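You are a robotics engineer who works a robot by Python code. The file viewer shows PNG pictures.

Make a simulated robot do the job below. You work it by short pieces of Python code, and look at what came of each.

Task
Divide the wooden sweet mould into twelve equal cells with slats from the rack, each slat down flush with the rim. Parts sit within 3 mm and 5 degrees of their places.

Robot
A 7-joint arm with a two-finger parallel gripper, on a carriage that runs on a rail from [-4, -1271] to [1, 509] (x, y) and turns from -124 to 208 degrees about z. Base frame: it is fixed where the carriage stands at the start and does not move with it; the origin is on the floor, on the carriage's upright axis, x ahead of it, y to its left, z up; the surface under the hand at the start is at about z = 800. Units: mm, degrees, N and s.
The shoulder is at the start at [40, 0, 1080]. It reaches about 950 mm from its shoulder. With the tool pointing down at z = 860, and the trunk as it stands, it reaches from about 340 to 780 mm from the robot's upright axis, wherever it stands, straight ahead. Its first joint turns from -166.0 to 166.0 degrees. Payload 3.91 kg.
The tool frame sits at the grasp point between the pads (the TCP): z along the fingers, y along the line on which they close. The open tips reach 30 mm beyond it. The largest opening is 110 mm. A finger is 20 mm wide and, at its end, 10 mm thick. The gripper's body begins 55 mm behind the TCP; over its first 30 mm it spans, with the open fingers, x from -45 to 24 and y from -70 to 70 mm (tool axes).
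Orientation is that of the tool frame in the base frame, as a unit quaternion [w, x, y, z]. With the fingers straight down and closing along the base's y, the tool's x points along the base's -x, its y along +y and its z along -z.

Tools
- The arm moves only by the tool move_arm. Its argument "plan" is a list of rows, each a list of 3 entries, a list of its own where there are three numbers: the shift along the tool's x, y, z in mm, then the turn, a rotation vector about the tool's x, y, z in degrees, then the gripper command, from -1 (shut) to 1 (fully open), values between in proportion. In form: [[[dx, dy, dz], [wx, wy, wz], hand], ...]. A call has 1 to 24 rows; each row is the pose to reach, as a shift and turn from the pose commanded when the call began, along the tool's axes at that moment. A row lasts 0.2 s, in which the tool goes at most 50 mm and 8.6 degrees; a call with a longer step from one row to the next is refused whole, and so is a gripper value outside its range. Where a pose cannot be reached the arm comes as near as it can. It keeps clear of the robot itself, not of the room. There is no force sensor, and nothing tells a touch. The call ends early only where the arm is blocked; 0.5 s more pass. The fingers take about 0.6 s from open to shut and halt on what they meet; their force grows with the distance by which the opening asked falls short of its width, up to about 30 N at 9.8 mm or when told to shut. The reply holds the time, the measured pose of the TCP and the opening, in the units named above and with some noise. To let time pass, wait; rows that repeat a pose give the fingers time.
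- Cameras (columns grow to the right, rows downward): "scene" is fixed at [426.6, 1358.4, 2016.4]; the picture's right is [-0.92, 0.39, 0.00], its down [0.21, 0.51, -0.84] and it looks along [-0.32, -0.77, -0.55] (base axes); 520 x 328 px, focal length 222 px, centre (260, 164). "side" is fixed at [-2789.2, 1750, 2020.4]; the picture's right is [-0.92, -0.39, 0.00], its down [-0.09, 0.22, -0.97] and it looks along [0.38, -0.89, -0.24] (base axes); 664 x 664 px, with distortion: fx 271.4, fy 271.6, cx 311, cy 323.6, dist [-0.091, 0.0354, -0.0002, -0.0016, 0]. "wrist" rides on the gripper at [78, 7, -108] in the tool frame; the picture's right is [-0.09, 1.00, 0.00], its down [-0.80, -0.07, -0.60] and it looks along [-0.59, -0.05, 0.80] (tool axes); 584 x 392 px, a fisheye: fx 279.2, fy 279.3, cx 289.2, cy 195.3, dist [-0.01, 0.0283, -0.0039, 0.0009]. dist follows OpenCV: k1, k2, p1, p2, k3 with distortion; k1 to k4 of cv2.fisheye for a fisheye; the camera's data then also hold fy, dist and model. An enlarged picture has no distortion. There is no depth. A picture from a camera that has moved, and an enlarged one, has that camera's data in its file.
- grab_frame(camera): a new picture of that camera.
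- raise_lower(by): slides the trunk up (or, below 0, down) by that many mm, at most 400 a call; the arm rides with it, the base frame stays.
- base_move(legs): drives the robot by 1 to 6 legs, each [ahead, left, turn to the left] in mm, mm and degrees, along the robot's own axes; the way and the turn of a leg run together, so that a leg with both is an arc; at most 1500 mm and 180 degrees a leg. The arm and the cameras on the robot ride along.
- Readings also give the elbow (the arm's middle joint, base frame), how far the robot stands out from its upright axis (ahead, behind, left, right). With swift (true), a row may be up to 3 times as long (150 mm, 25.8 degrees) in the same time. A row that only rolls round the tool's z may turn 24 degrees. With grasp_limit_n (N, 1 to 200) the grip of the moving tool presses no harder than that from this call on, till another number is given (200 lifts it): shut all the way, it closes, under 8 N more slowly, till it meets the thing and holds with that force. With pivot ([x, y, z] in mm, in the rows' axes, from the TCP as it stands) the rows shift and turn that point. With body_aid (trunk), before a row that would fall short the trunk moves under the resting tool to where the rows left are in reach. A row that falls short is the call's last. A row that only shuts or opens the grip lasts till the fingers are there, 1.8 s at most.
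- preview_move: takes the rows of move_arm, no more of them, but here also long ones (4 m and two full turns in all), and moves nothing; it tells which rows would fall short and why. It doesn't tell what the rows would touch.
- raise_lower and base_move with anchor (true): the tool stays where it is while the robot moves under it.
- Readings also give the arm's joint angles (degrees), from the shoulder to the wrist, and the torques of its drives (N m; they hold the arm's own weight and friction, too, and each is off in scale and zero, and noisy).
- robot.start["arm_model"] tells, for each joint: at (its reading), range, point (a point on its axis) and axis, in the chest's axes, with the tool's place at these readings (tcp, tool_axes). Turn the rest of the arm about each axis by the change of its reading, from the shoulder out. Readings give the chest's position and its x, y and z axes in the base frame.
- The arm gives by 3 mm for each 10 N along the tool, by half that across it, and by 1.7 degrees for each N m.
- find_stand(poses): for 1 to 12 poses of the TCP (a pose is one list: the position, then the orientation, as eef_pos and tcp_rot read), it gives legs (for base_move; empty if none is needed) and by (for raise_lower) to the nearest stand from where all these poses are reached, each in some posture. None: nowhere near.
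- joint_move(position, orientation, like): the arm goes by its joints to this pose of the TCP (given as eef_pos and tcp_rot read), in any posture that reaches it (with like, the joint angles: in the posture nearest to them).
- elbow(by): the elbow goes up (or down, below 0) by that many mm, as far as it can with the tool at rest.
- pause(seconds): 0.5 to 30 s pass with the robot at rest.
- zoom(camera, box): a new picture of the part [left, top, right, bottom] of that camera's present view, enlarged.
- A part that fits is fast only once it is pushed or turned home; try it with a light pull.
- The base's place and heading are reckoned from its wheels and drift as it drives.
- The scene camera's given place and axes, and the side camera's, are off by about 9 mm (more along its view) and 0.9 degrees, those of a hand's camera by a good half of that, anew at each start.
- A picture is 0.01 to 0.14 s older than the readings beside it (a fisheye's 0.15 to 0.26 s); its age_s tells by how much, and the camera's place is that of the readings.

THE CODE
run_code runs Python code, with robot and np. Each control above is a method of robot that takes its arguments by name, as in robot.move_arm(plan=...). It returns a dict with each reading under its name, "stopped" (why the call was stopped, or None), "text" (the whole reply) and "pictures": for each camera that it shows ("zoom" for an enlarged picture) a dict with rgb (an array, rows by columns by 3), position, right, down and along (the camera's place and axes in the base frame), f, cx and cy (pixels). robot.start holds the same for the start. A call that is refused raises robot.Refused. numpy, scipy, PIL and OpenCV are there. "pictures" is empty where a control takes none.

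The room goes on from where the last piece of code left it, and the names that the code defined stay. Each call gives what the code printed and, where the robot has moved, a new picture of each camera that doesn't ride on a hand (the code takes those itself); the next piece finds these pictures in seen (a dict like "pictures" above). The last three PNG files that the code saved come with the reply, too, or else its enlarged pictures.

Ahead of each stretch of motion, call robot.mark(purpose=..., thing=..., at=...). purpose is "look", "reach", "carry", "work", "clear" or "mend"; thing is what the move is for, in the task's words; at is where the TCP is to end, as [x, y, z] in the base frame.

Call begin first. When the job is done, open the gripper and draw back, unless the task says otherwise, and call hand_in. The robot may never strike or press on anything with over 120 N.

Request:
begin()

```text
The code runs in /workdir/runs/start0.
t: 0.0
eef_pos: [424.0, 256.5, 1073.8]
tcp_rot: [0.0, 0.0, 1.0, 0.0]
width: 109.9
joint angles: [-26.0, 15.3, 9.1, 106.9, -2.8, 58.0, 36.4]
joint torques: [2.1, -14.63, -0.15, -6.35, 0.09, 0.04, 0.18]
elbow: [160.1, 66.4, 1436.6]
trunk travel left (down, up): [-525.0, 65.0]
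robot x, y, heading: [-3.0, 1.2, 0.0]
stands out: [481.0, 209.0, 719.0, 1481.0]
chest position: [0.7, -1.0, 1079.9]
chest axes: [[1.0, 0.0, 0.0], [0.0, 1.0, 0.0], [0.0, 0.0, 1.0]]
at 0 s; pictures: scene, side
```

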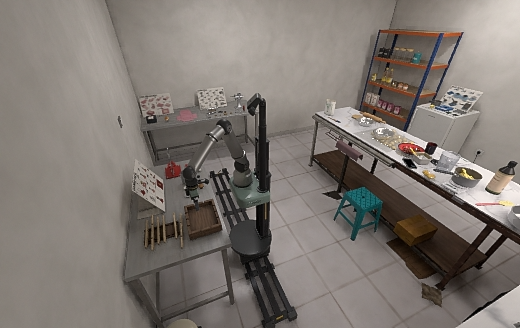

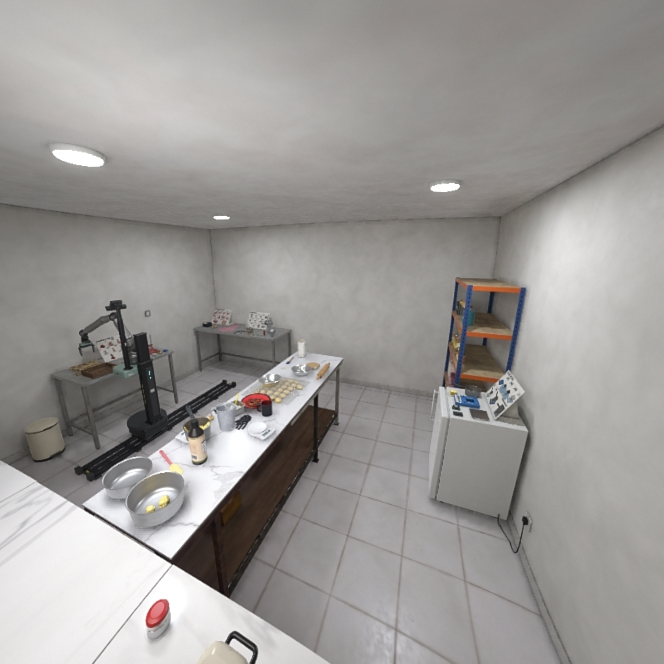

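```python
from PIL import Image
import json
print({k:v for k,v in robot.start.items() if k not in('pictures',)})
z=robot.zoom(camera='scene',box=[130,180,240,260])
Image.fromarray(z['pictures']['zoom']['rgb']).save('z1.png')
print({k:v for k,v in z['pictures']['zoom'].items() if k!='rgb'}, z['pictures']['zoom']['rgb'].shape)
w=robot.grab_frame(camera='wrist')
print({k:v for k,v in w['pictures']['wrist'].items() if k!='rgb'})
Image.fromarray(w['pictures']['wrist']['rgb']).resize((1168,784),Image.LANCZOS).save('w1.png')
```

```text
{'stopped': None, 'text': 't: 0.0\neef_pos: [424.0, 256.5, 1073.8]\ntcp_rot: [0.0, 0.0, 1.0, 0.0]\nwidth: 109.9\njoint angles: [-26.0, 15.3, 9.1, 106.9, -2.8, 58.0, 36.4]\njoint torques: [2.1, -14.63, -0.15, -6.35, 0.09, 0.04, 0.18]\nelbow: [160.1, 66.4, 1436.6]\ntrunk travel left (down, up): [-525.0, 65.0]\nrobot x, y, heading: [-3.0, 1.2, 0.0]\nstands out: [481.0, 209.0, 719.0, 1481.0]\nchest position: [0.7, -1.0, 1079.9]\nchest axes: [[1.0, 0.0, 0.0], [0.0, 1.0, 0.0], [0.0, 0.0, 1.0]]', 't': 0.0, 'eef_pos': [424.0, 256.5, 1073.8], 'tcp_rot': [0.0, 0.0, 1.0, 0.0], 'width': 109.9, 'joint angles': [-26.0, 15.3, 9.1, 106.9, -2.8, 58.0, 36.4], 'joint torques': [2.1, -14.63, -0.15, -6.35, 0.09, 0.04, 0.18], 'elbow': [160.1, 66.4, 1436.6], 'trunk travel left (down, up)': [-525.0, 65.0], 'robot x, y, heading': [-3.0, 1.2, 0.0], 'stands out': [481.0, 209.0, 719.0, 1481.0], 'chest position': [0.7, -1.0, 1079.9], 'chest axes': [[1.0, 0.0, 0.0], [0.0, 1.0, 0.0], [0.0, 0.0, 1.0]], 'arm_model': {'at': [-26.04, 15.3, 9.07, 106.85, -2.85, 58.03, 36.35], 'range': [[-164.0, 164.0], [-84.0, 118.0], [-147.0, 147.0], [2.0, 147.0], [-164.0, 164.0], [-115.0, 115.0], [-172.0, 172.0]], 'point': [[40.0, 0.0, -160.0], [40.0, 0.0, 0.0], [67.0, 13.2, 110.0], [159.8, 65.2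, 356.7], [255.8, 133.4, 327.8], [423.3, 256.3, 198.2], [423.3, 256.3, 128.2]], 'axis': [[0.0, 0.0, -1.0], [-0.4391, 0.8985, 0.0], [0.2371, 0.1159, 0.9645], [-0.5702, 0.8205, 0.0416], [0.684, 0.5022, -0.5291], [-0.5921, 0.8059, -0.0005], [0.0007, -0.0002, -1.0]], 'slides': [False, False, False, False, False, False, False], 'tcp': [423.4, 256.3, -6.8], 'tool_axes': [[-1.0, 0.0008, -0.0007], [0.0008, 1.0, -0.0002], [0.0007, -0.0002, -1.0]]}}
{'position': array([ 426.6, 1358.4, 2016.4]), 'right': array([-0.9226,  0.3858,  0.    ]), 'down': array([ 0.2119,  0.5069, -0.8356]), 'along': array([-0.3223, -0.7709, -0.5494]), 'f': 912.2, 'cx': 567.5, 'cy': -65.6, 'age_s': 0.056} (328, 520, 3)
{'position': array([ 345.3,  262.5, 1183.3]), 'right': array([ 8.990e-02,  9.959e-01, -7.000e-04]), 'down': array([ 0.8002, -0.0717,  0.5954]), 'along': array([ 0.5929, -0.0541, -0.8035]), 'f': 279.2, 'cx': 289.2, 'cy': 195.3, 'fy': 279.3, 'dist': array([-0.01  ,  0.0283, -0.0039,  0.0009]), 'model': 'fisheye', 'age_s': 0.166}
at 0 s; pictures: z1.png, w1.png
```

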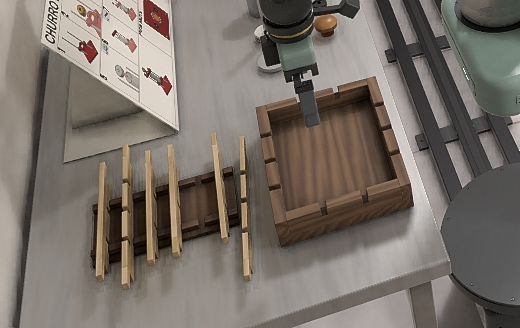

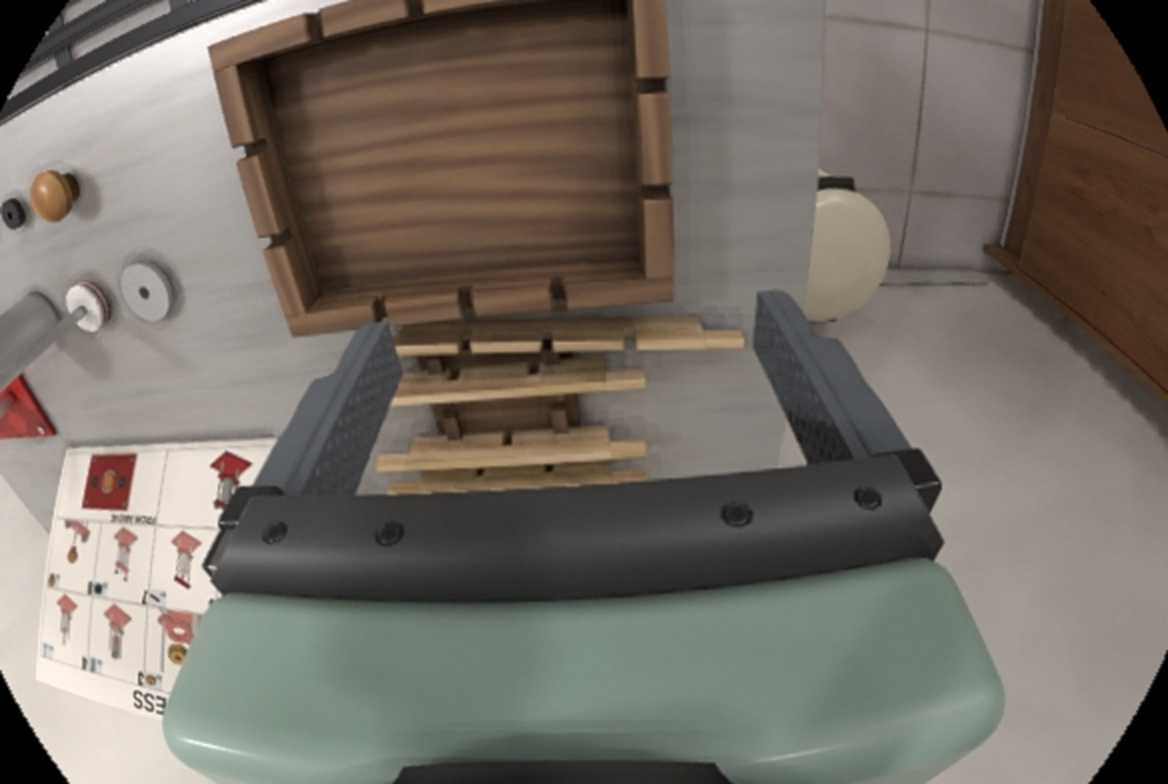

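```python
def sv(p,name,s=2):
    im=Image.fromarray(p['rgb']); im.resize((int(im.width*s),int(im.height*s)),Image.LANCZOS).save(name)
def info(p): return {k:(np.round(v,4).tolist() if isinstance(v,np.ndarray) else v) for k,v in p.items() if k!='rgb'}
W0=w['pictures']['wrist']
Z={}
Z['s_rack']=robot.zoom(camera='scene',box=[138,208,192,254])['pictures']['zoom']; sv(Z['s_rack'],'a.png',2.5); print(info(Z['s_rack']))
Z['s_mould']=robot.zoom(camera='scene',box=[178,196,228,242])['pictures']['zoom']; sv(Z['s_mould'],'b.png',2.5); print(info(Z['s_mould']))
Z['w_rack']=robot.zoom(camera='wrist',box=[175,130,385,260])['pictures']['zoom']; sv(Z['w_rack'],'c.png',2); print(info(Z['w_rack']))
```

```text
{'position': [426.6, 1358.4, 2016.4], 'right': [-0.9226, 0.3858, 0.0], 'down': [0.2119, 0.5069, -0.8356], 'along': [-0.3223, -0.7709, -0.5494], 'f': 1586.4, 'cx': 937.4, 'cy': -313.7, 'age_s': 0.056}
{'position': [426.6, 1358.4, 2016.4], 'right': [-0.9226, 0.3858, 0.0], 'down': [0.2119, 0.5069, -0.8356], 'along': [-0.3223, -0.7709, -0.5494], 'f': 1586.4, 'cx': 666.4, 'cy': -228.2, 'age_s': 0.056}
{'position': [345.3, 262.5, 1183.3], 'right': [0.0899, 0.9959, -0.0007], 'down': [0.8002, -0.0717, 0.5954], 'along': [0.5929, -0.0541, -0.8035], 'f': 723.3, 'cx': 320.0, 'cy': 292.6, 'age_s': 0.166}
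at 0 s; pictures: a.png, b.png, c.png
```

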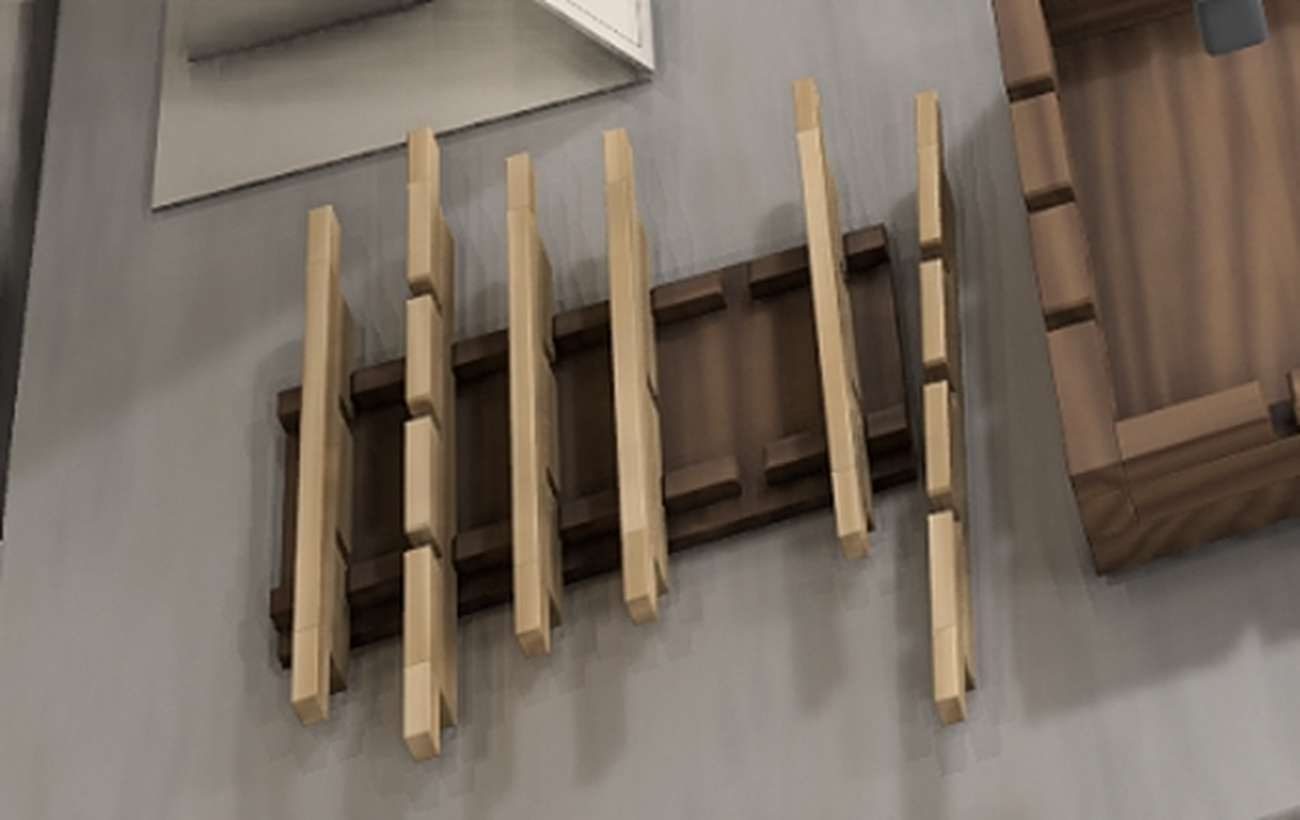

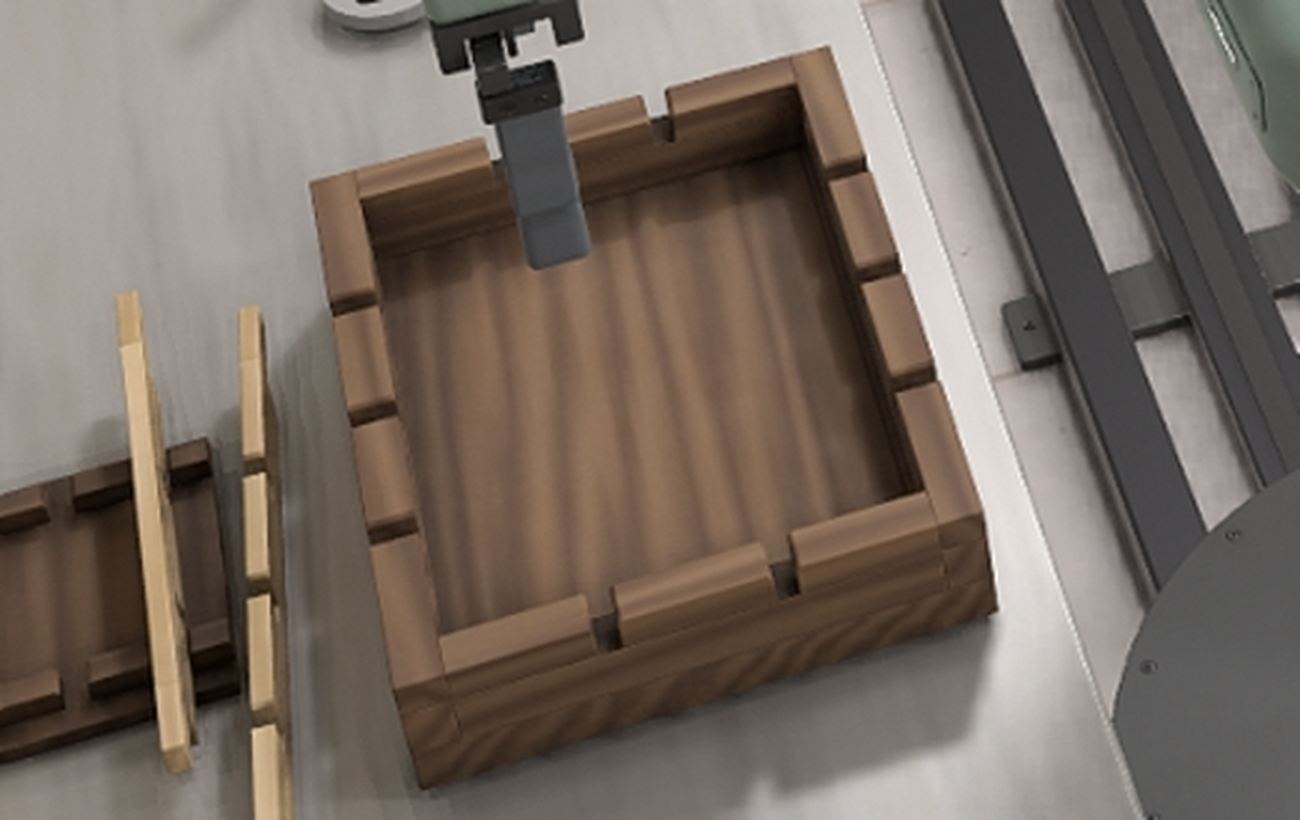

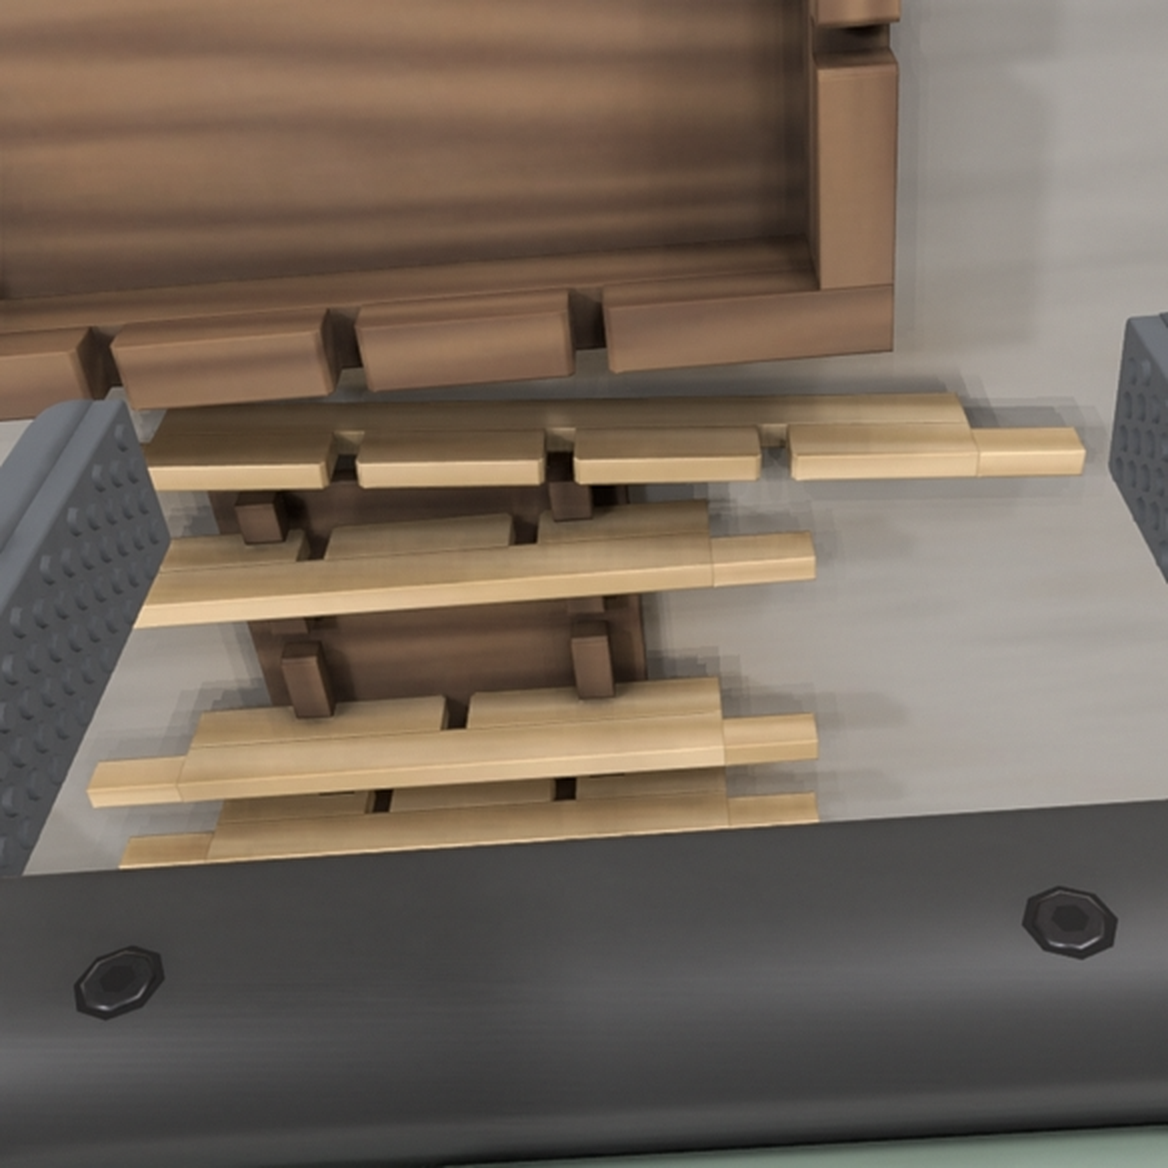

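```python
Z['w_m']=robot.zoom(camera='wrist',box=[95,0,345,180])['pictures']['zoom']; sv(Z['w_m'],'a.png',2); print(info(Z['w_m']),Z['w_m']['rgb'].shape)
Z['w_all']=robot.zoom(camera='wrist',box=[150,100,420,300])['pictures']['zoom']; sv(Z['w_all'],'b.png',2); print(info(Z['w_all']))
Z['side']=robot.zoom(camera='side',box=[55,335,135,395])['pictures']['zoom']; sv(Z['side'],'c.png',1.5); print(info(Z['side']))
```

```text
{'position': [345.3, 262.5, 1183.3], 'right': [0.0899, 0.9959, -0.0007], 'down': [0.8002, -0.0717, 0.5954], 'along': [0.5929, -0.0541, -0.8035], 'f': 456.3, 'cx': 472.6, 'cy': 542.1, 'age_s': 0.166} (584, 584, 3)
{'position': [345.3, 262.5, 1183.3], 'right': [0.0899, 0.9959, -0.0007], 'down': [0.8002, -0.0717, 0.5954], 'along': [0.5929, -0.0541, -0.8035], 'f': 526.4, 'cx': 302.5, 'cy': 280.7, 'age_s': 0.166}
{'position': [-2789.2, 1750.0, 2020.4], 'right': [-0.9213, -0.3889, 0.0], 'down': [-0.0926, 0.2195, -0.9712], 'along': [0.3777, -0.8948, -0.2382], 'f': 2035.2, 'cx': 2025.0, 'cy': 4.6, 'age_s': 0.05}
at 0 s; pictures: a.png, b.png, c.png
```

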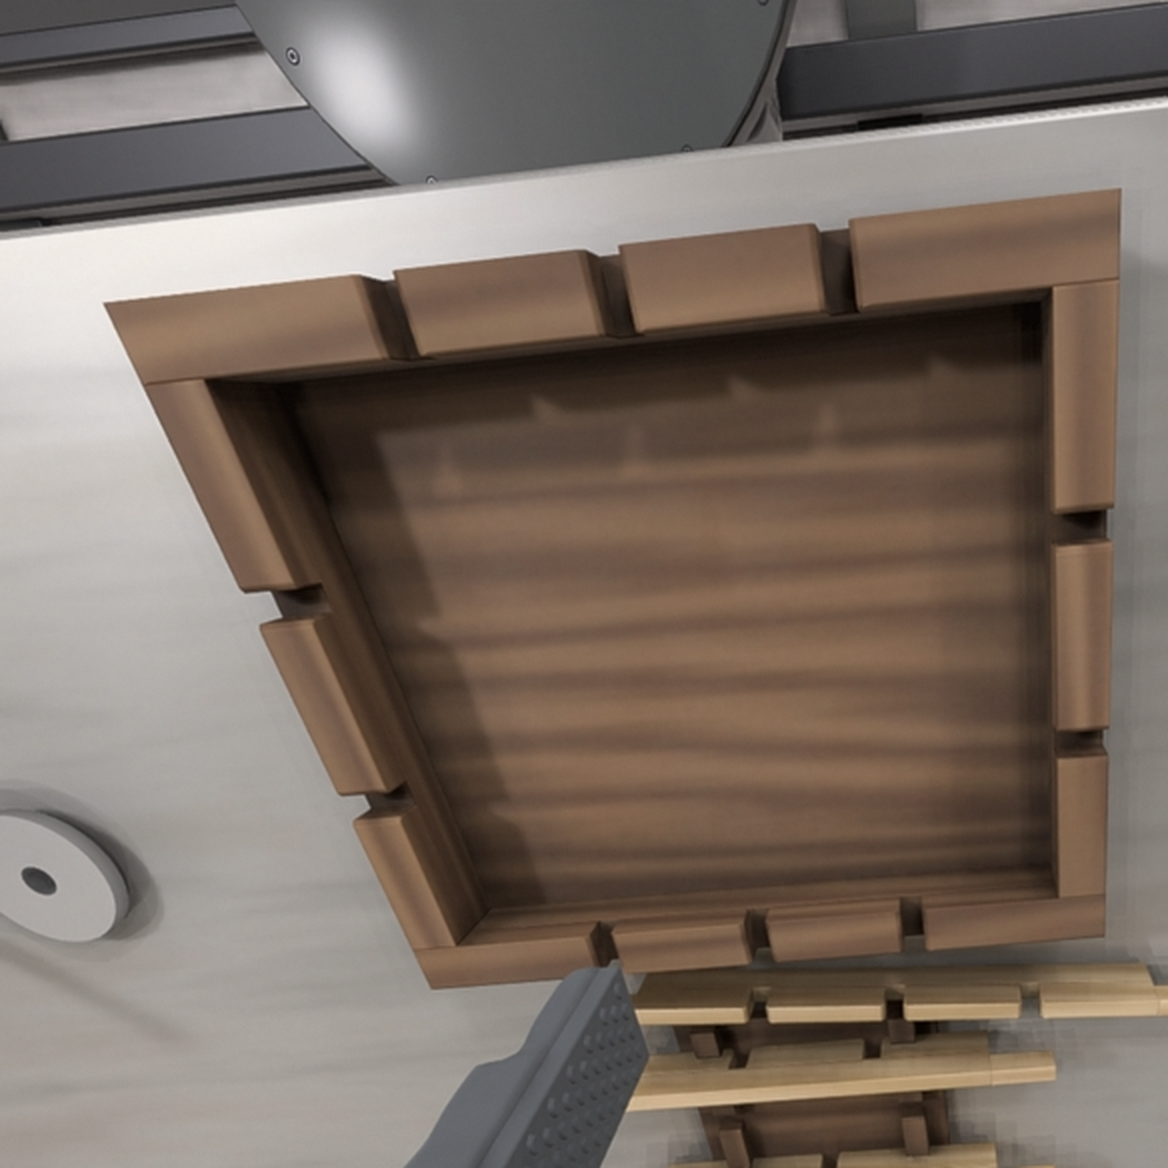

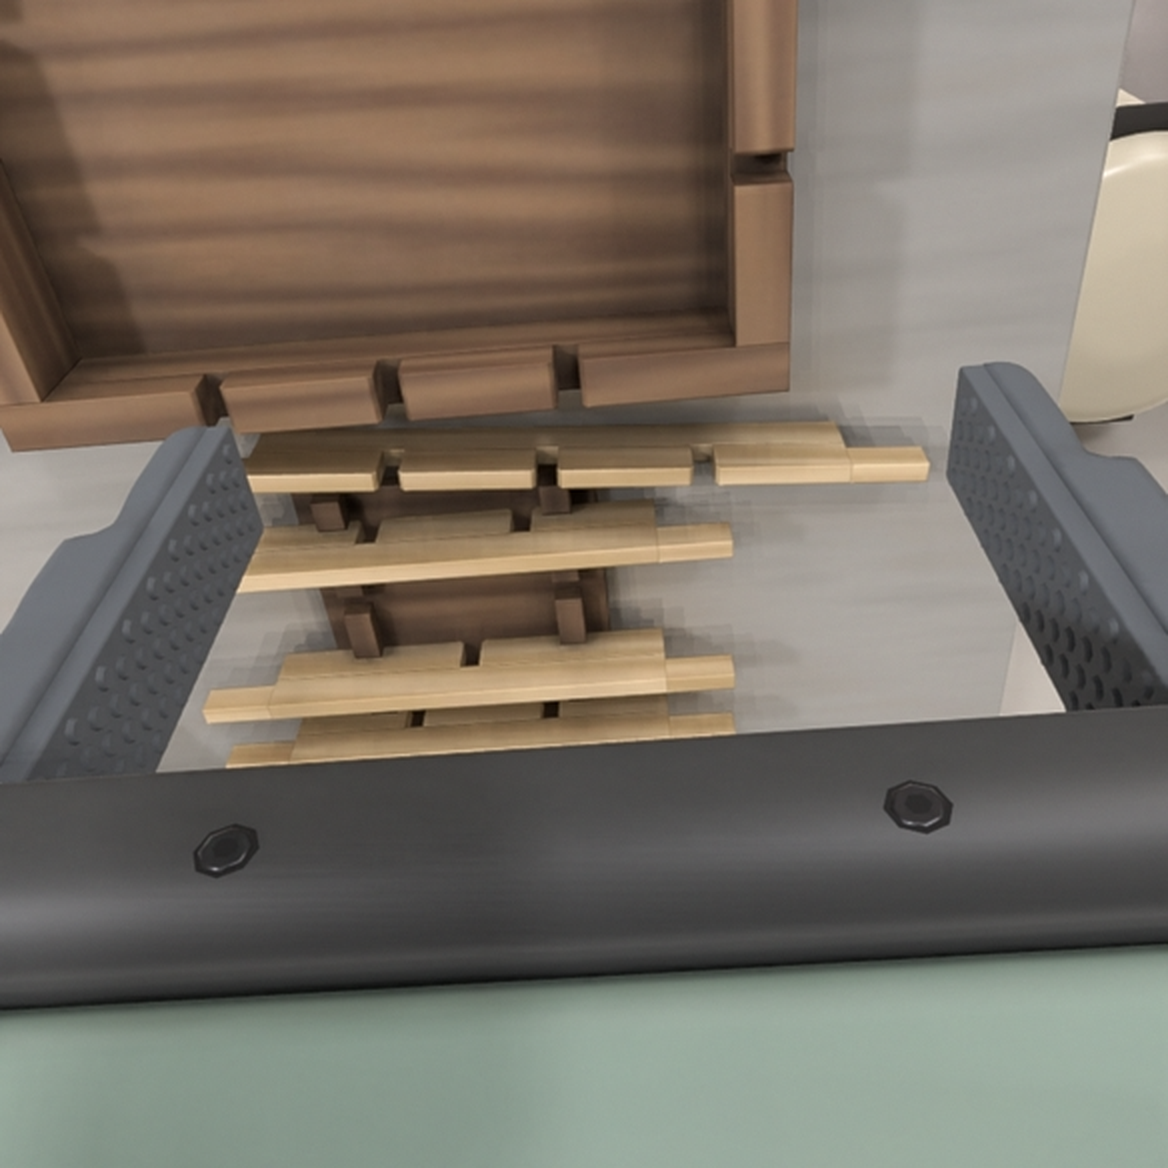

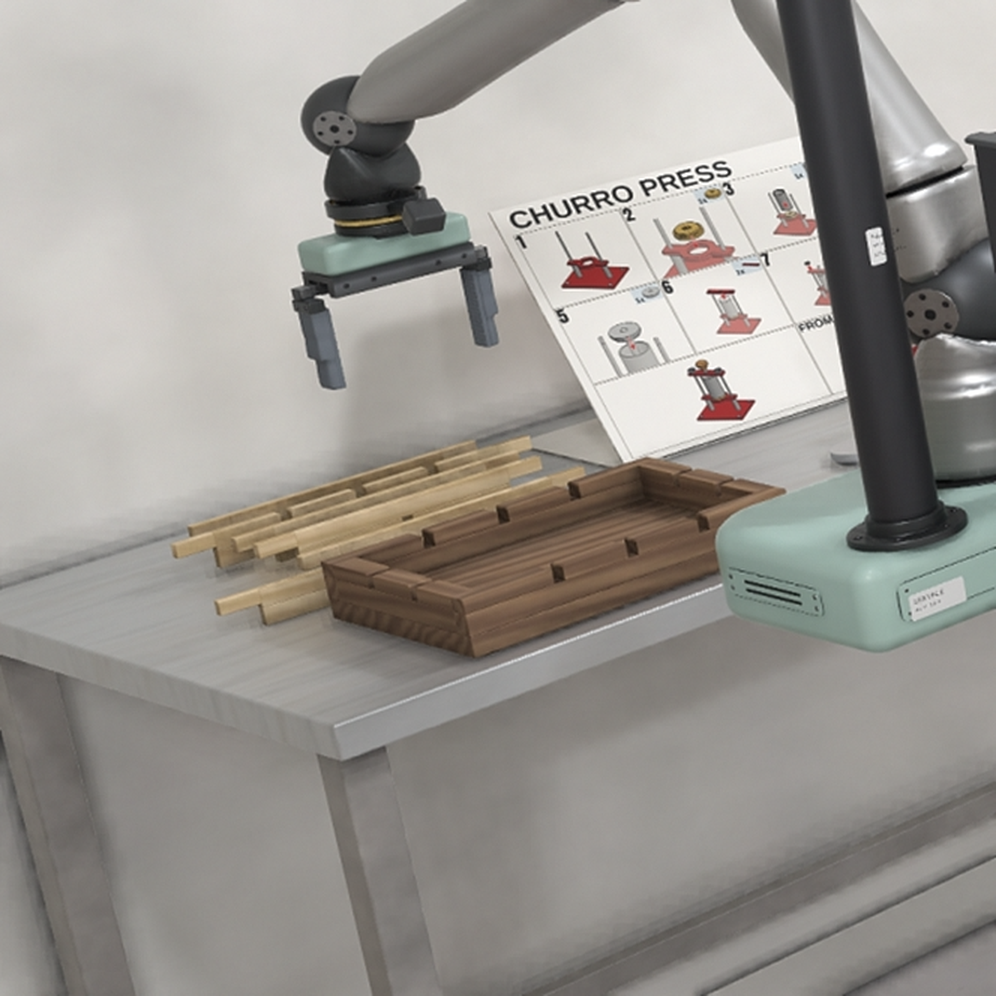

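```python
from scipy.spatial.transform import Rotation as Rot
from scipy.optimize import least_squares
import cv2
np.set_printoptions(precision=2,suppress=True,linewidth=160)
def ray(p,uv,s=1):
    u=(uv[0]+0.5)/s-0.5; v=(uv[1]+0.5)/s-0.5
    d=p['right']*(u-p['cx'])/p['f']+p['down']*(v-p['cy'])/p['f']+p['along']
    return np.array(p['position'],float),d/np.linalg.norm(d)
def tri(rs):
    A=np.zeros((3,3));b=np.zeros(3)
    for o,d in rs:
        M=np.eye(3)-np.outer(d,d);A+=M;b+=M@o
    X=np.linalg.solve(A,b)
    return X,[np.linalg.norm(np.cross(X-o,d)) for o,d in rs]
def onz(r,z): o,d=r; return o+d*(z-o[2])/d[2]
wm=[(104,302),(1120,189),(1105,935),(431,989)]
sm=[(830,45),(982,512),(393,688),(309,183)]
dm=[(786,489),(466,600),(321,561),(648,457)]
for a,b,c in zip(wm,sm,dm):
    print(tri([ray(Z['w_m'],a,2),ray(Z['s_mould'],b,2.5)]), tri([ray(Z['w_m'],a,2),ray(Z['side'],c,1.5)]))
for zz in (840,850,860):
    P=np.array([onz(ray(Z['w_m'],a,2),zz) for a in wm]); print(zz,P,[np.linalg.norm(P[i]-P[(i+1)%4]) for i in range(4)])
    P=np.array([onz(ray(Z['s_mould'],a,2.5),zz) for a in sm]); print(zz,P,[np.linalg.norm(P[i]-P[(i+1)%4]) for i in range(4)])
print(onz(ray(Z['s_mould'],(421,788),2.5),800),onz(ray(Z['s_mould'],(997,611),2.5),800))
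```

```text
(array([281.67,  27.5 , 846.49]), [np.float64(18.25875543631778), np.float64(18.258755436317873)]) (array([303.53,  45.04, 861.52]), [np.float64(4.841804991119133), np.float64(4.841804991119225)])
(array([286.17, 312.32, 851.54]), [np.float64(17.08709316609273), np.float64(17.087093166092657)]) (array([306.01, 315.41, 856.2 ]), [np.float64(4.695937103814435), np.float64(4.695937103814603)])
(array([497.03, 313.14, 868.44]), [np.float64(14.391586898272251), np.float64(14.391586898272143)]) (array([523.73, 315.88, 854.35]), [np.float64(6.306437022468953), np.float64(6.306437022469023)])
(array([485.24,  75.6 , 902.44]), [np.float64(10.26778565293714), np.float64(10.267785652937121)]) (array([516.01,  43.97, 861.4 ]), [np.float64(6.59472443443538), np.float64(6.594724434435258)])
840 [[299.22  24.36 840.  ]
 [301.94 313.57 840.  ]
 [527.11 312.59 840.  ]
 [527.07  21.25 840.  ]] [np.float64(289.2182763062247), np.float64(225.17683806327943), np.float64(291.343857678677), np.float64(227.87247505516066)]
840 [[262.33  17.73 840.  ]
 [267.37 300.14 840.  ]
 [486.13 298.06 840.  ]
 [482.71  17.88 840.  ]] [np.float64(282.4570568601684), np.float64(218.76598905691827), np.float64(280.1945142146049), np.float64(220.37990096295067)]
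850 [[300.56  31.3  850.  ]
 [303.2  312.08 850.  ]
 [521.82 311.13 850.  ]
 [521.77  28.27 850.  ]] [np.float64(280.79362508844946), np.float64(218.6176525676989), np.float64(282.85729031256346), np.float64(221.2347682373581)]
850 [[263.73  29.13 850.  ]
 [268.72 309.14 850.  ]
 [485.62 307.07 850.  ]
 [482.23  29.28 850.  ]] [np.float64(280.0560278151143), np.float64(216.9063665725854), np.float64(277.81271793600433), np.float64(218.50655940427214)]
860 [[301.9   38.24 860.  ]
 [304.47 310.59 860.  ]
 [516.52 309.67 860.  ]
 [516.48  35.3  860.  ]] [np.float64(272.36897387067415), np.float64(212.0584670721184), np.float64(274.3707229464499), np.float64(214.59706141955556)]
860 [[265.12  40.52 860.  ]
 [270.08 318.14 860.  ]
 [485.12 316.09 860.  ]
 [481.76  40.68 860.  ]] [np.float64(277.65499877006005), np.float64(215.04674408825247), np.float64(275.4309216574035), np.float64(216.63321784559352)]
[484.89 312.23 800.  ] [269.   314.26 800.  ]
at 0 s; pictures: none, as the robot has not moved
```

```python
def proj(p,X):
    X=np.atleast_2d(X)-p['position']
    z=X@p['along']
    return np.stack([p['cx']+p['f']*(X@p['right'])/z,p['cy']+p['f']*(X@p['down'])/z],1)
def corr(p,rv,t=np.zeros(3)):
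    R=Rot.from_rotvec(np.radians(rv)).as_matrix(); q=dict(p)
    for k in('right','down','along'): q[k]=R@p[k]
    q['position']=p['position']+t
    return q
Pm=np.array([onz(ray(Z['w_m'],a,2),853) for a in wm])
def res(x): return np.r_[(proj(corr(Z['s_mould'],x[:3],x[3:]),Pm)-np.array(sm)/2.5).ravel(),x[:3]/0.9,x[3:]/9]
r=least_squares(res,np.zeros(6)); print(r.x,r.fun); sc=r.x
SR=corr(Z['s_rack'],sc[:3],sc[3:]); SM=corr(Z['s_mould'],sc[:3],sc[3:])
ends={'A':((927,92),(949,697)),'B':((805,80),(853,533)),'C':((614,130),(640,596)),'D':((518,155),(531,632)),'E':((420,129),(421,735)),'F':((320,207),(309,697))}
wr={'A':(1084,459),'B':(815,567),'C':(818,746)}
for k in wr: print(k,tri([ray(SR,ends[k][1],2.5),ray(Z['w_rack'],wr[k],2)]))
print('C far',tri([ray(SR,ends['C'][0],2.5),ray(Z['w_rack'],(90,797),2)]))
for k,(a,b) in ends.items():
    zz=842 if k=='A' else 850
    p,q=onz(ray(SR,a,2.5),zz),onz(ray(SR,b,2.5),zz)
    print(k,p,q,(p+q)/2,np.linalg.norm(p-q),np.degrees(np.arctan2(q[1]-p[1],q[0]-p[0])))
print('mould bottom',tri([ray(SM,(421,788),2.5),(Pm[2],np.array([0,0,1.]))]),tri([ray(SM,(997,611),2.5),(Pm[1],np.array([0,0,1.]))]))
print('card',onz(ray(SR,(152,209),2.5),800),onz(ray(SR,(654,73),2.5),800))
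```

```text
[-0.08 -0.86  0.64  5.61  4.45  2.11] [ 0.63  0.36 -0.36 -0.54  0.12  0.73 -0.39 -0.56 -0.08 -0.95  0.71  0.62  0.49  0.23]
A (array([573.62, 369.15, 828.64]), [np.float64(0.22659751550771595), np.float64(0.22659751550740517)])
B (array([598.12, 291.16, 837.27]), [np.float64(0.255558450565178), np.float64(0.25555845056511756)])
C (array([670.41, 290.61, 837.36]), [np.float64(0.23739605584673185), np.float64(0.23739605584659934)])
C far (array([670.89,  48.81, 837.79]), [np.float64(0.2697002016514224), np.float64(0.2697002016515466)])
A [551.18  81.43 842.  ] [572.23 380.14 842.  ] [561.7  230.79 842.  ] 299.4580914963928 85.96955331276762
B [595.49  63.99 850.  ] [596.12 302.94 850.  ] [595.81 183.47 850.  ] 238.9583206668955 89.84787933387926
C [668.28  62.77 850.  ] [668.05 301.84 850.  ] [668.16 182.31 850.  ] 239.07373347814269 90.056436208195
D [704.14  62.09 850.  ] [704.06 302.95 850.  ] [704.1  182.52 850.  ] 240.85782441744374 90.01901955618399
E [740.28  31.87 850.  ] [739.78 332.73 850.  ] [740.03 182.3  850.  ] 300.8626683668769 90.09562177261623
F [776.62  60.98 850.  ] [775.63 301.54 850.  ] [776.13 181.26 850.  ] 240.56823316758192 90.23708222133746
mould bottom (array([520.5 , 310.71, 798.6 ]), [np.float64(0.2710959070779012), np.float64(0.27109590707770886)]) (array([303.78, 311.61, 796.77]), [np.float64(0.19969827694961845), np.float64(0.19969827694962775)])
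card [855.1  -20.37 800.  ] [661.45 -20.82 800.  ]
at 0 s; pictures: none, as the robot has not moved
```

```python
def Rq(q): return Rot.from_quat([q[1],q[2],q[3],q[0]]).as_matrix()
def qR(R): q=Rot.from_matrix(R).as_quat(); return [q[3],q[0],q[1],q[2]]
def Rdown(az):  # tool x along base azimuth az
    a=np.radians(az); x=np.array([np.cos(a),np.sin(a),0]); z=np.array([0,0,-1.]); return np.stack([x,np.cross(z,x),z],1)
for i in range(4):
    g=robot.grab_frame(camera='wrist'); print({k:v for k,v in g.items() if k not in('pictures','text')}, info(g['pictures']['wrist']))
q90=[float(v) for v in qR(Rdown(90))]; q180=[0,0,1,0]
print(robot.find_stand(poses=[[779,170,848]+q90,[779,170,900]+q90,[376,200,865]+q90,[564,250,840]+q90,[412,112,865]+q180,[412,233,865]+q180])['text'])
Z['fl']=robot.zoom(camera='wrist',box=[130,150,230,250])['pictures']['zoom']; sv(Z['fl'],'a.png',2); print(info(Z['fl']))
Z['fr']=robot.zoom(camera='wrist',box=[360,135,460,235])['pictures']['zoom']; sv(Z['fr'],'b.png',2); print(info(Z['fr']))
```

```text
{'stopped': None, 'taken': ''} {'position': [345.3, 262.5, 1183.3], 'right': [0.0899, 0.9959, -0.0007], 'down': [0.8002, -0.0717, 0.5954], 'along': [0.5929, -0.0541, -0.8035], 'f': 279.2, 'cx': 289.2, 'cy': 195.3, 'fy': 279.3, 'dist': [-0.01, 0.0283, -0.0039, 0.0009], 'model': 'fisheye', 'age_s': 0.166}
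{'stopped': None, 'taken': ''} {'position': [345.3, 262.5, 1183.3], 'right': [0.0899, 0.9959, -0.0007], 'down': [0.8002, -0.0717, 0.5954], 'along': [0.5929, -0.0541, -0.8035], 'f': 279.2, 'cx': 289.2, 'cy': 195.3, 'fy': 279.3, 'dist': [-0.01, 0.0283, -0.0039, 0.0009], 'model': 'fisheye', 'age_s': 0.166}
{'stopped': None, 'taken': ''} {'position': [345.3, 262.5, 1183.3], 'right': [0.0899, 0.9959, -0.0007], 'down': [0.8002, -0.0717, 0.5954], 'along': [0.5929, -0.0541, -0.8035], 'f': 279.2, 'cx': 289.2, 'cy': 195.3, 'fy': 279.3, 'dist': [-0.01, 0.0283, -0.0039, 0.0009], 'model': 'fisheye', 'age_s': 0.166}
{'stopped': None, 'taken': ''} {'position': [345.3, 262.5, 1183.3], 'right': [0.0899, 0.9959, -0.0007], 'down': [0.8002, -0.0717, 0.5954], 'along': [0.5929, -0.0541, -0.8035], 'f': 279.2, 'cx': 289.2, 'cy': 195.3, 'fy': 279.3, 'dist': [-0.01, 0.0283, -0.0039, 0.0009], 'model': 'fisheye', 'age_s': 0.166}
legs: None
by: None
{'position': [345.3, 262.5, 1183.3], 'right': [0.0899, 0.9959, -0.0007], 'down': [0.8002, -0.0717, 0.5954], 'along': [0.5929, -0.0541, -0.8035], 'f': 1340.1, 'cx': 872.4, 'cy': 265.4, 'age_s': 0.166}
{'position': [345.3, 262.5, 1183.3], 'right': [0.0899, 0.9959, -0.0007], 'down': [0.8002, -0.0717, 0.5954], 'along': [0.5929, -0.0541, -0.8035], 'f': 1283.5, 'cx': -333.1, 'cy': 348.3, 'age_s': 0.166}
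at 0 s; pictures: scene, side, a.png, b.png
```

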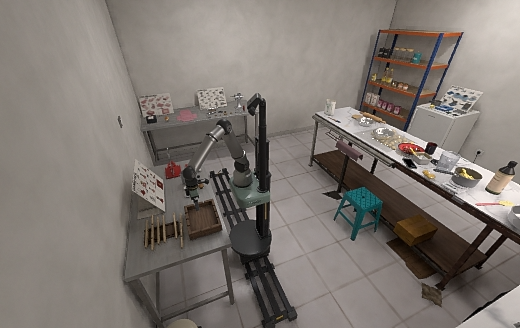

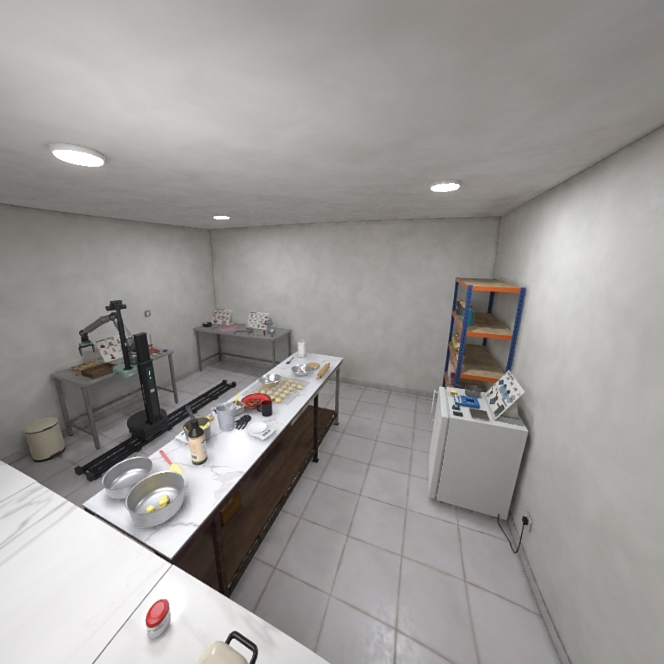

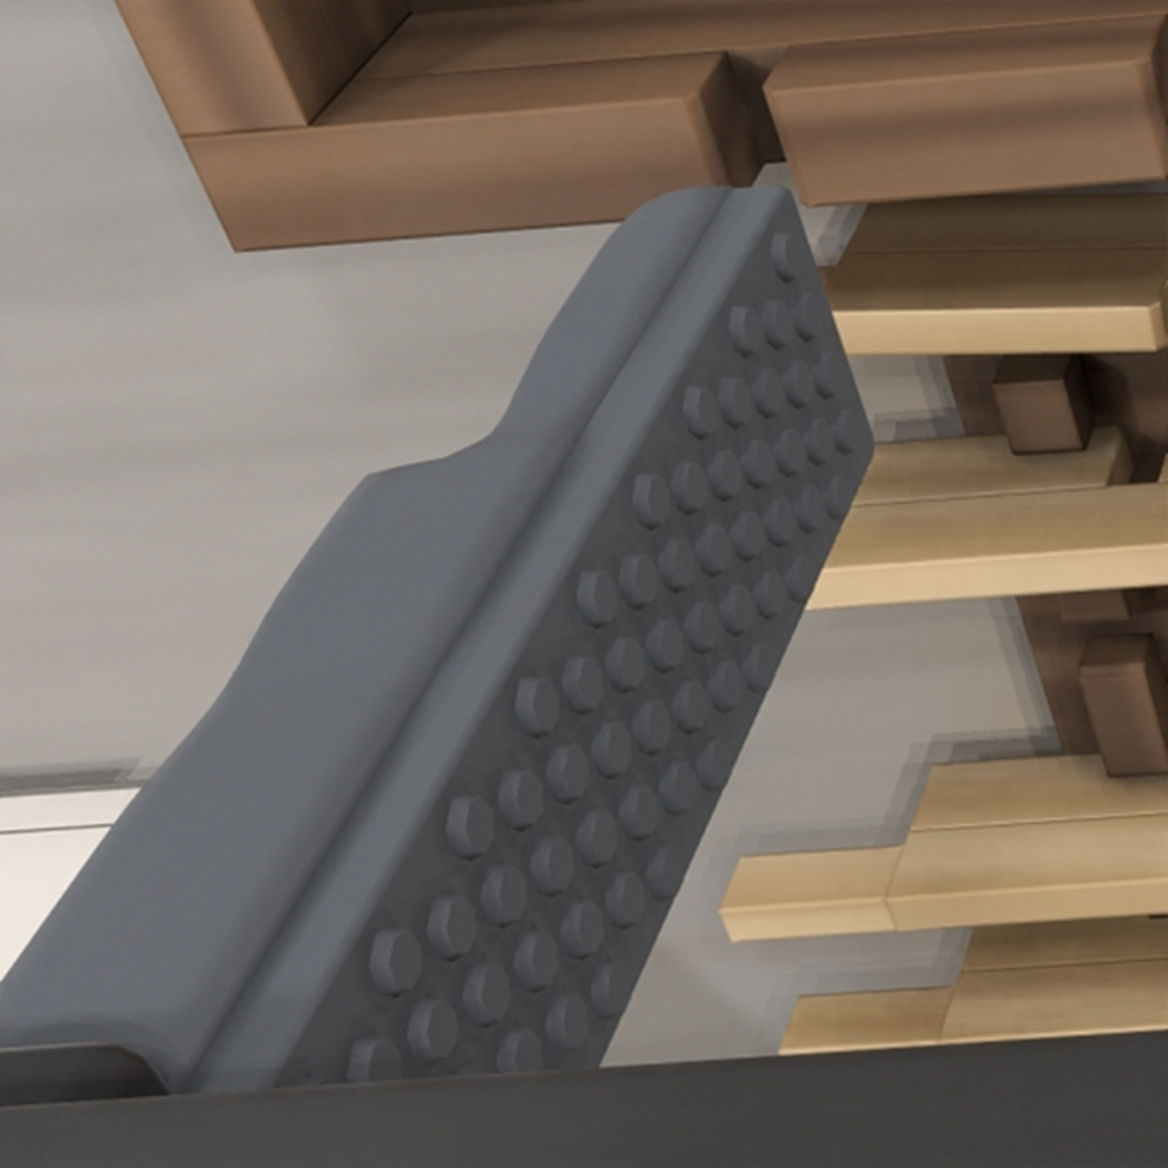

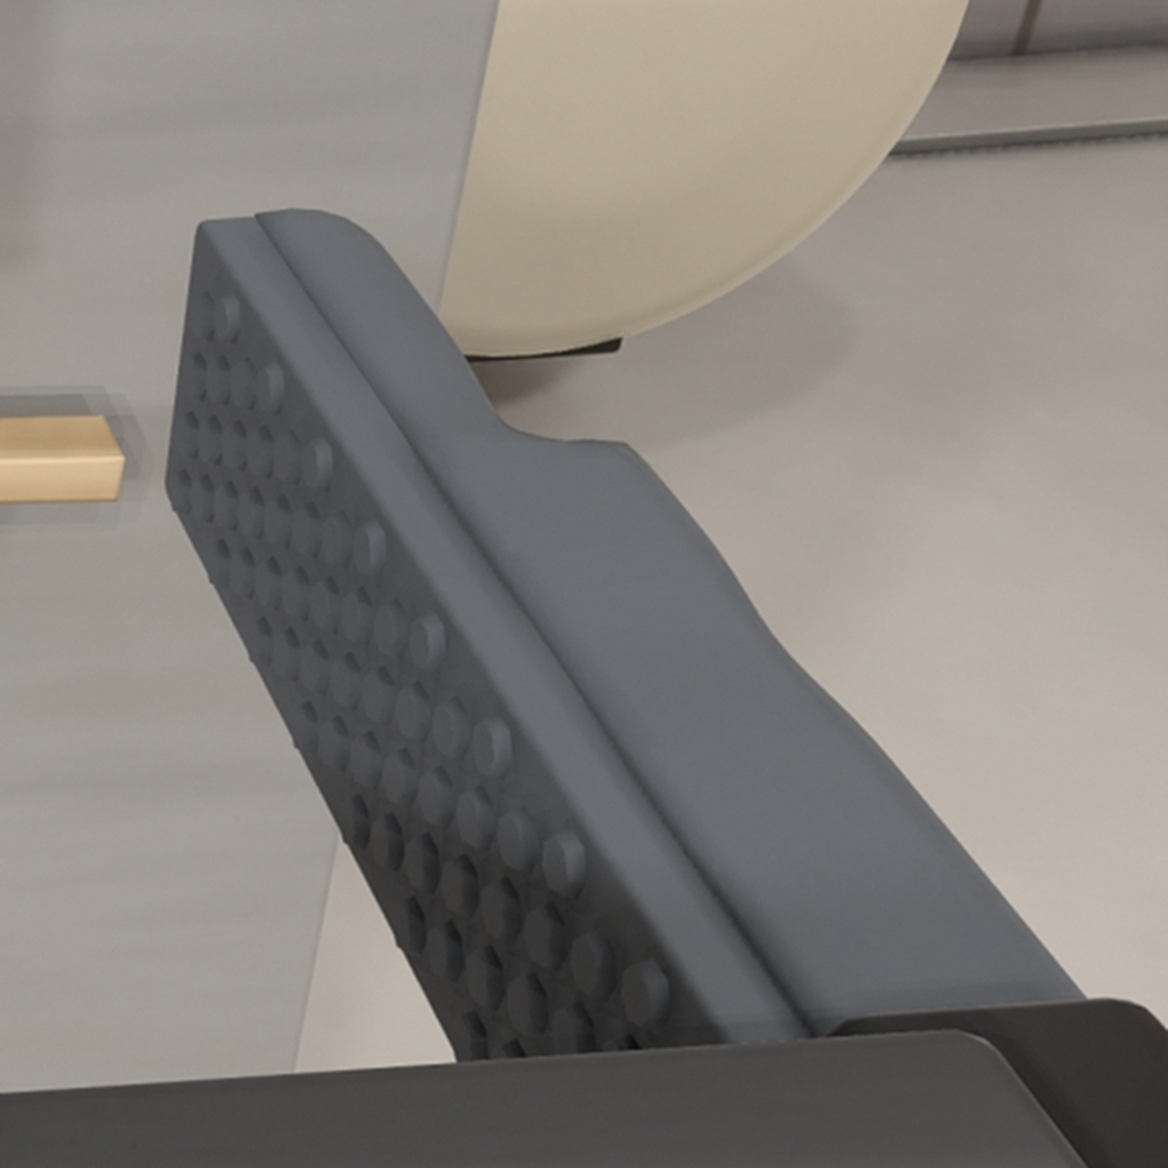

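```python
for poses in ([[779,170,848]+q90],[[772,170,848]+q90],[[765,170,848]+q90],[[743,170,848]+q90],[[376,200,865]+q90,[564,250,840]+q90,[412,112,865]+q180,[412,233,865]+q180,[743,200,848]+q90]):
    print(poses[0][:3],robot.find_stand(poses=poses)['text'].replace('\n',' | '))
for lean in (3,5,8):
    R=Rot.from_euler('y',-lean,degrees=True).as_matrix()@Rdown(90)
    print(lean,R[:,2],robot.find_stand(poses=[[779,170,848]+[float(v) for v in qR(R)]])['text'].replace('\n',' | '))
R0=Rq(robot.start['tcp_rot']); p0=np.array(robot.start['eef_pos'])
def totool(p,p0,R0):
    q=dict(p)
    for k in('right','down','along'): q[k]=R0.T@p[k]
    q['position']=R0.T@(p['position']-p0); return q
print(info(totool(W0,p0,R0)))
def onax(r,ax,v): o,d=r; return o+d*(v-o[ax])/d[ax]
fl=totool(Z['fl'],p0,R0); fr=totool(Z['fr'],p0,R0)
print([onax(ray(fl,u,2),1,-55) for u in[(789,184),(877,445),(272,1085),(600,1066)]])
print([onax(ray(fr,u,2),1,55) for u in[(198,221),(164,492),(722,1040),(458,1060)]])
print([onax(ray(fl,u,2),0,10) for u in[(789,184),(622,222),(495,432),(368,474),(220,695),(0,1005)]])
print([onax(ray(fr,u,2),0,10) for u in[(198,221),(380,243),(500,420),(627,443),(780,645),(1085,998)]])
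```

```text
[779, 170, 848] legs: None | by: None
[772, 170, 848] legs: None | by: None
[765, 170, 848] legs: None | by: None
[743, 170, 848] legs: [[0.4, 147.3, 0.0]] | by: 0.0
[376, 200, 865] legs: [[0.4, 147.3, 0.0]] | by: 0.0
3 [ 0.05  0.   -1.  ] legs: None | by: None
5 [ 0.09  0.   -1.  ] legs: None | by: None
8 [ 0.14  0.   -0.99] legs: None | by: None
{'position': [78.7, 6.0, -109.5], 'right': [-0.0899, 0.9959, 0.0007], 'down': [-0.8002, -0.0717, -0.5954], 'along': [-0.5929, -0.0541, 0.8035], 'f': 279.2, 'cx': 289.2, 'cy': 195.3, 'fy': 279.3, 'dist': [-0.01, 0.0283, -0.0039, 0.0009], 'model': 'fisheye', 'age_s': 0.166}
[array([  9.01, -55.  ,  24.71]), array([ -8.95, -55.  ,  24.49]), array([  8.55, -55.  , -42.19]), array([ -9.49, -55.  , -24.98])]
[array([-0.35, 55.  , 42.71]), array([-21.27,  55.  ,  43.01]), array([  1.45,  55.  , -34.73]), array([-19.56,  55.  , -14.64])]
[array([ 10.  , -54.14,  22.81]), array([ 10.  , -62.75,  19.91]), array([ 10.  , -62.  ,  -0.75]), array([ 10.  , -67.21,  -3.66]), array([ 10.  , -66.73, -20.31]), array([ 10.  , -66.72, -38.56])]
[array([10.  , 48.59, 22.79]), array([10.  , 57.29, 18.49]), array([10.  , 56.94, -0.54]), array([10.  , 61.86, -3.46]), array([ 10.  ,  61.66, -20.14]), array([ 10.  ,  62.64, -42.07])]
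at 0 s; pictures: scene, side
```

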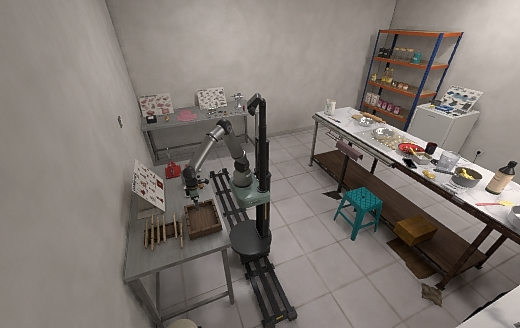

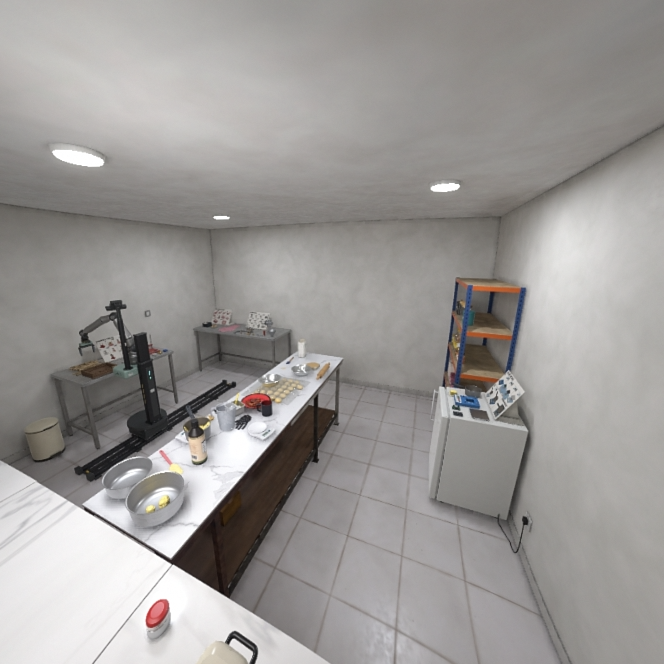

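```python
def row(p0,R0,p,R,h):
    return [[float(v) for v in R0.T@(np.array(p,float)-p0)],[float(v) for v in np.degrees(Rot.from_matrix(R0.T@R).as_rotvec())],float(h)]
for x in (770,776,780,784,790):
    print(x,robot.preview_move(plan=[row(p0,R0,[600,0,950],Rdown(90),1),row(p0,R0,[x,0,890],Rdown(90),1),row(p0,R0,[x,0,848],Rdown(90),1)])['text'])
```

```text
770 every row is in reach
776 every row is in reach
780 every row is in reach
784 every row is in reach
790 would fall short: row 2, 3 (row 2: the arm is stretched; short by 6.0 mm and 0.0 degrees; no clear posture reaches the last pose from here; it does with the tool turned by [21.0, -21.0, 0.0] degrees about the base axes; with body_aid the robot looks for a place from which the rows are in reach)
at 0 s; pictures: scene, side
```

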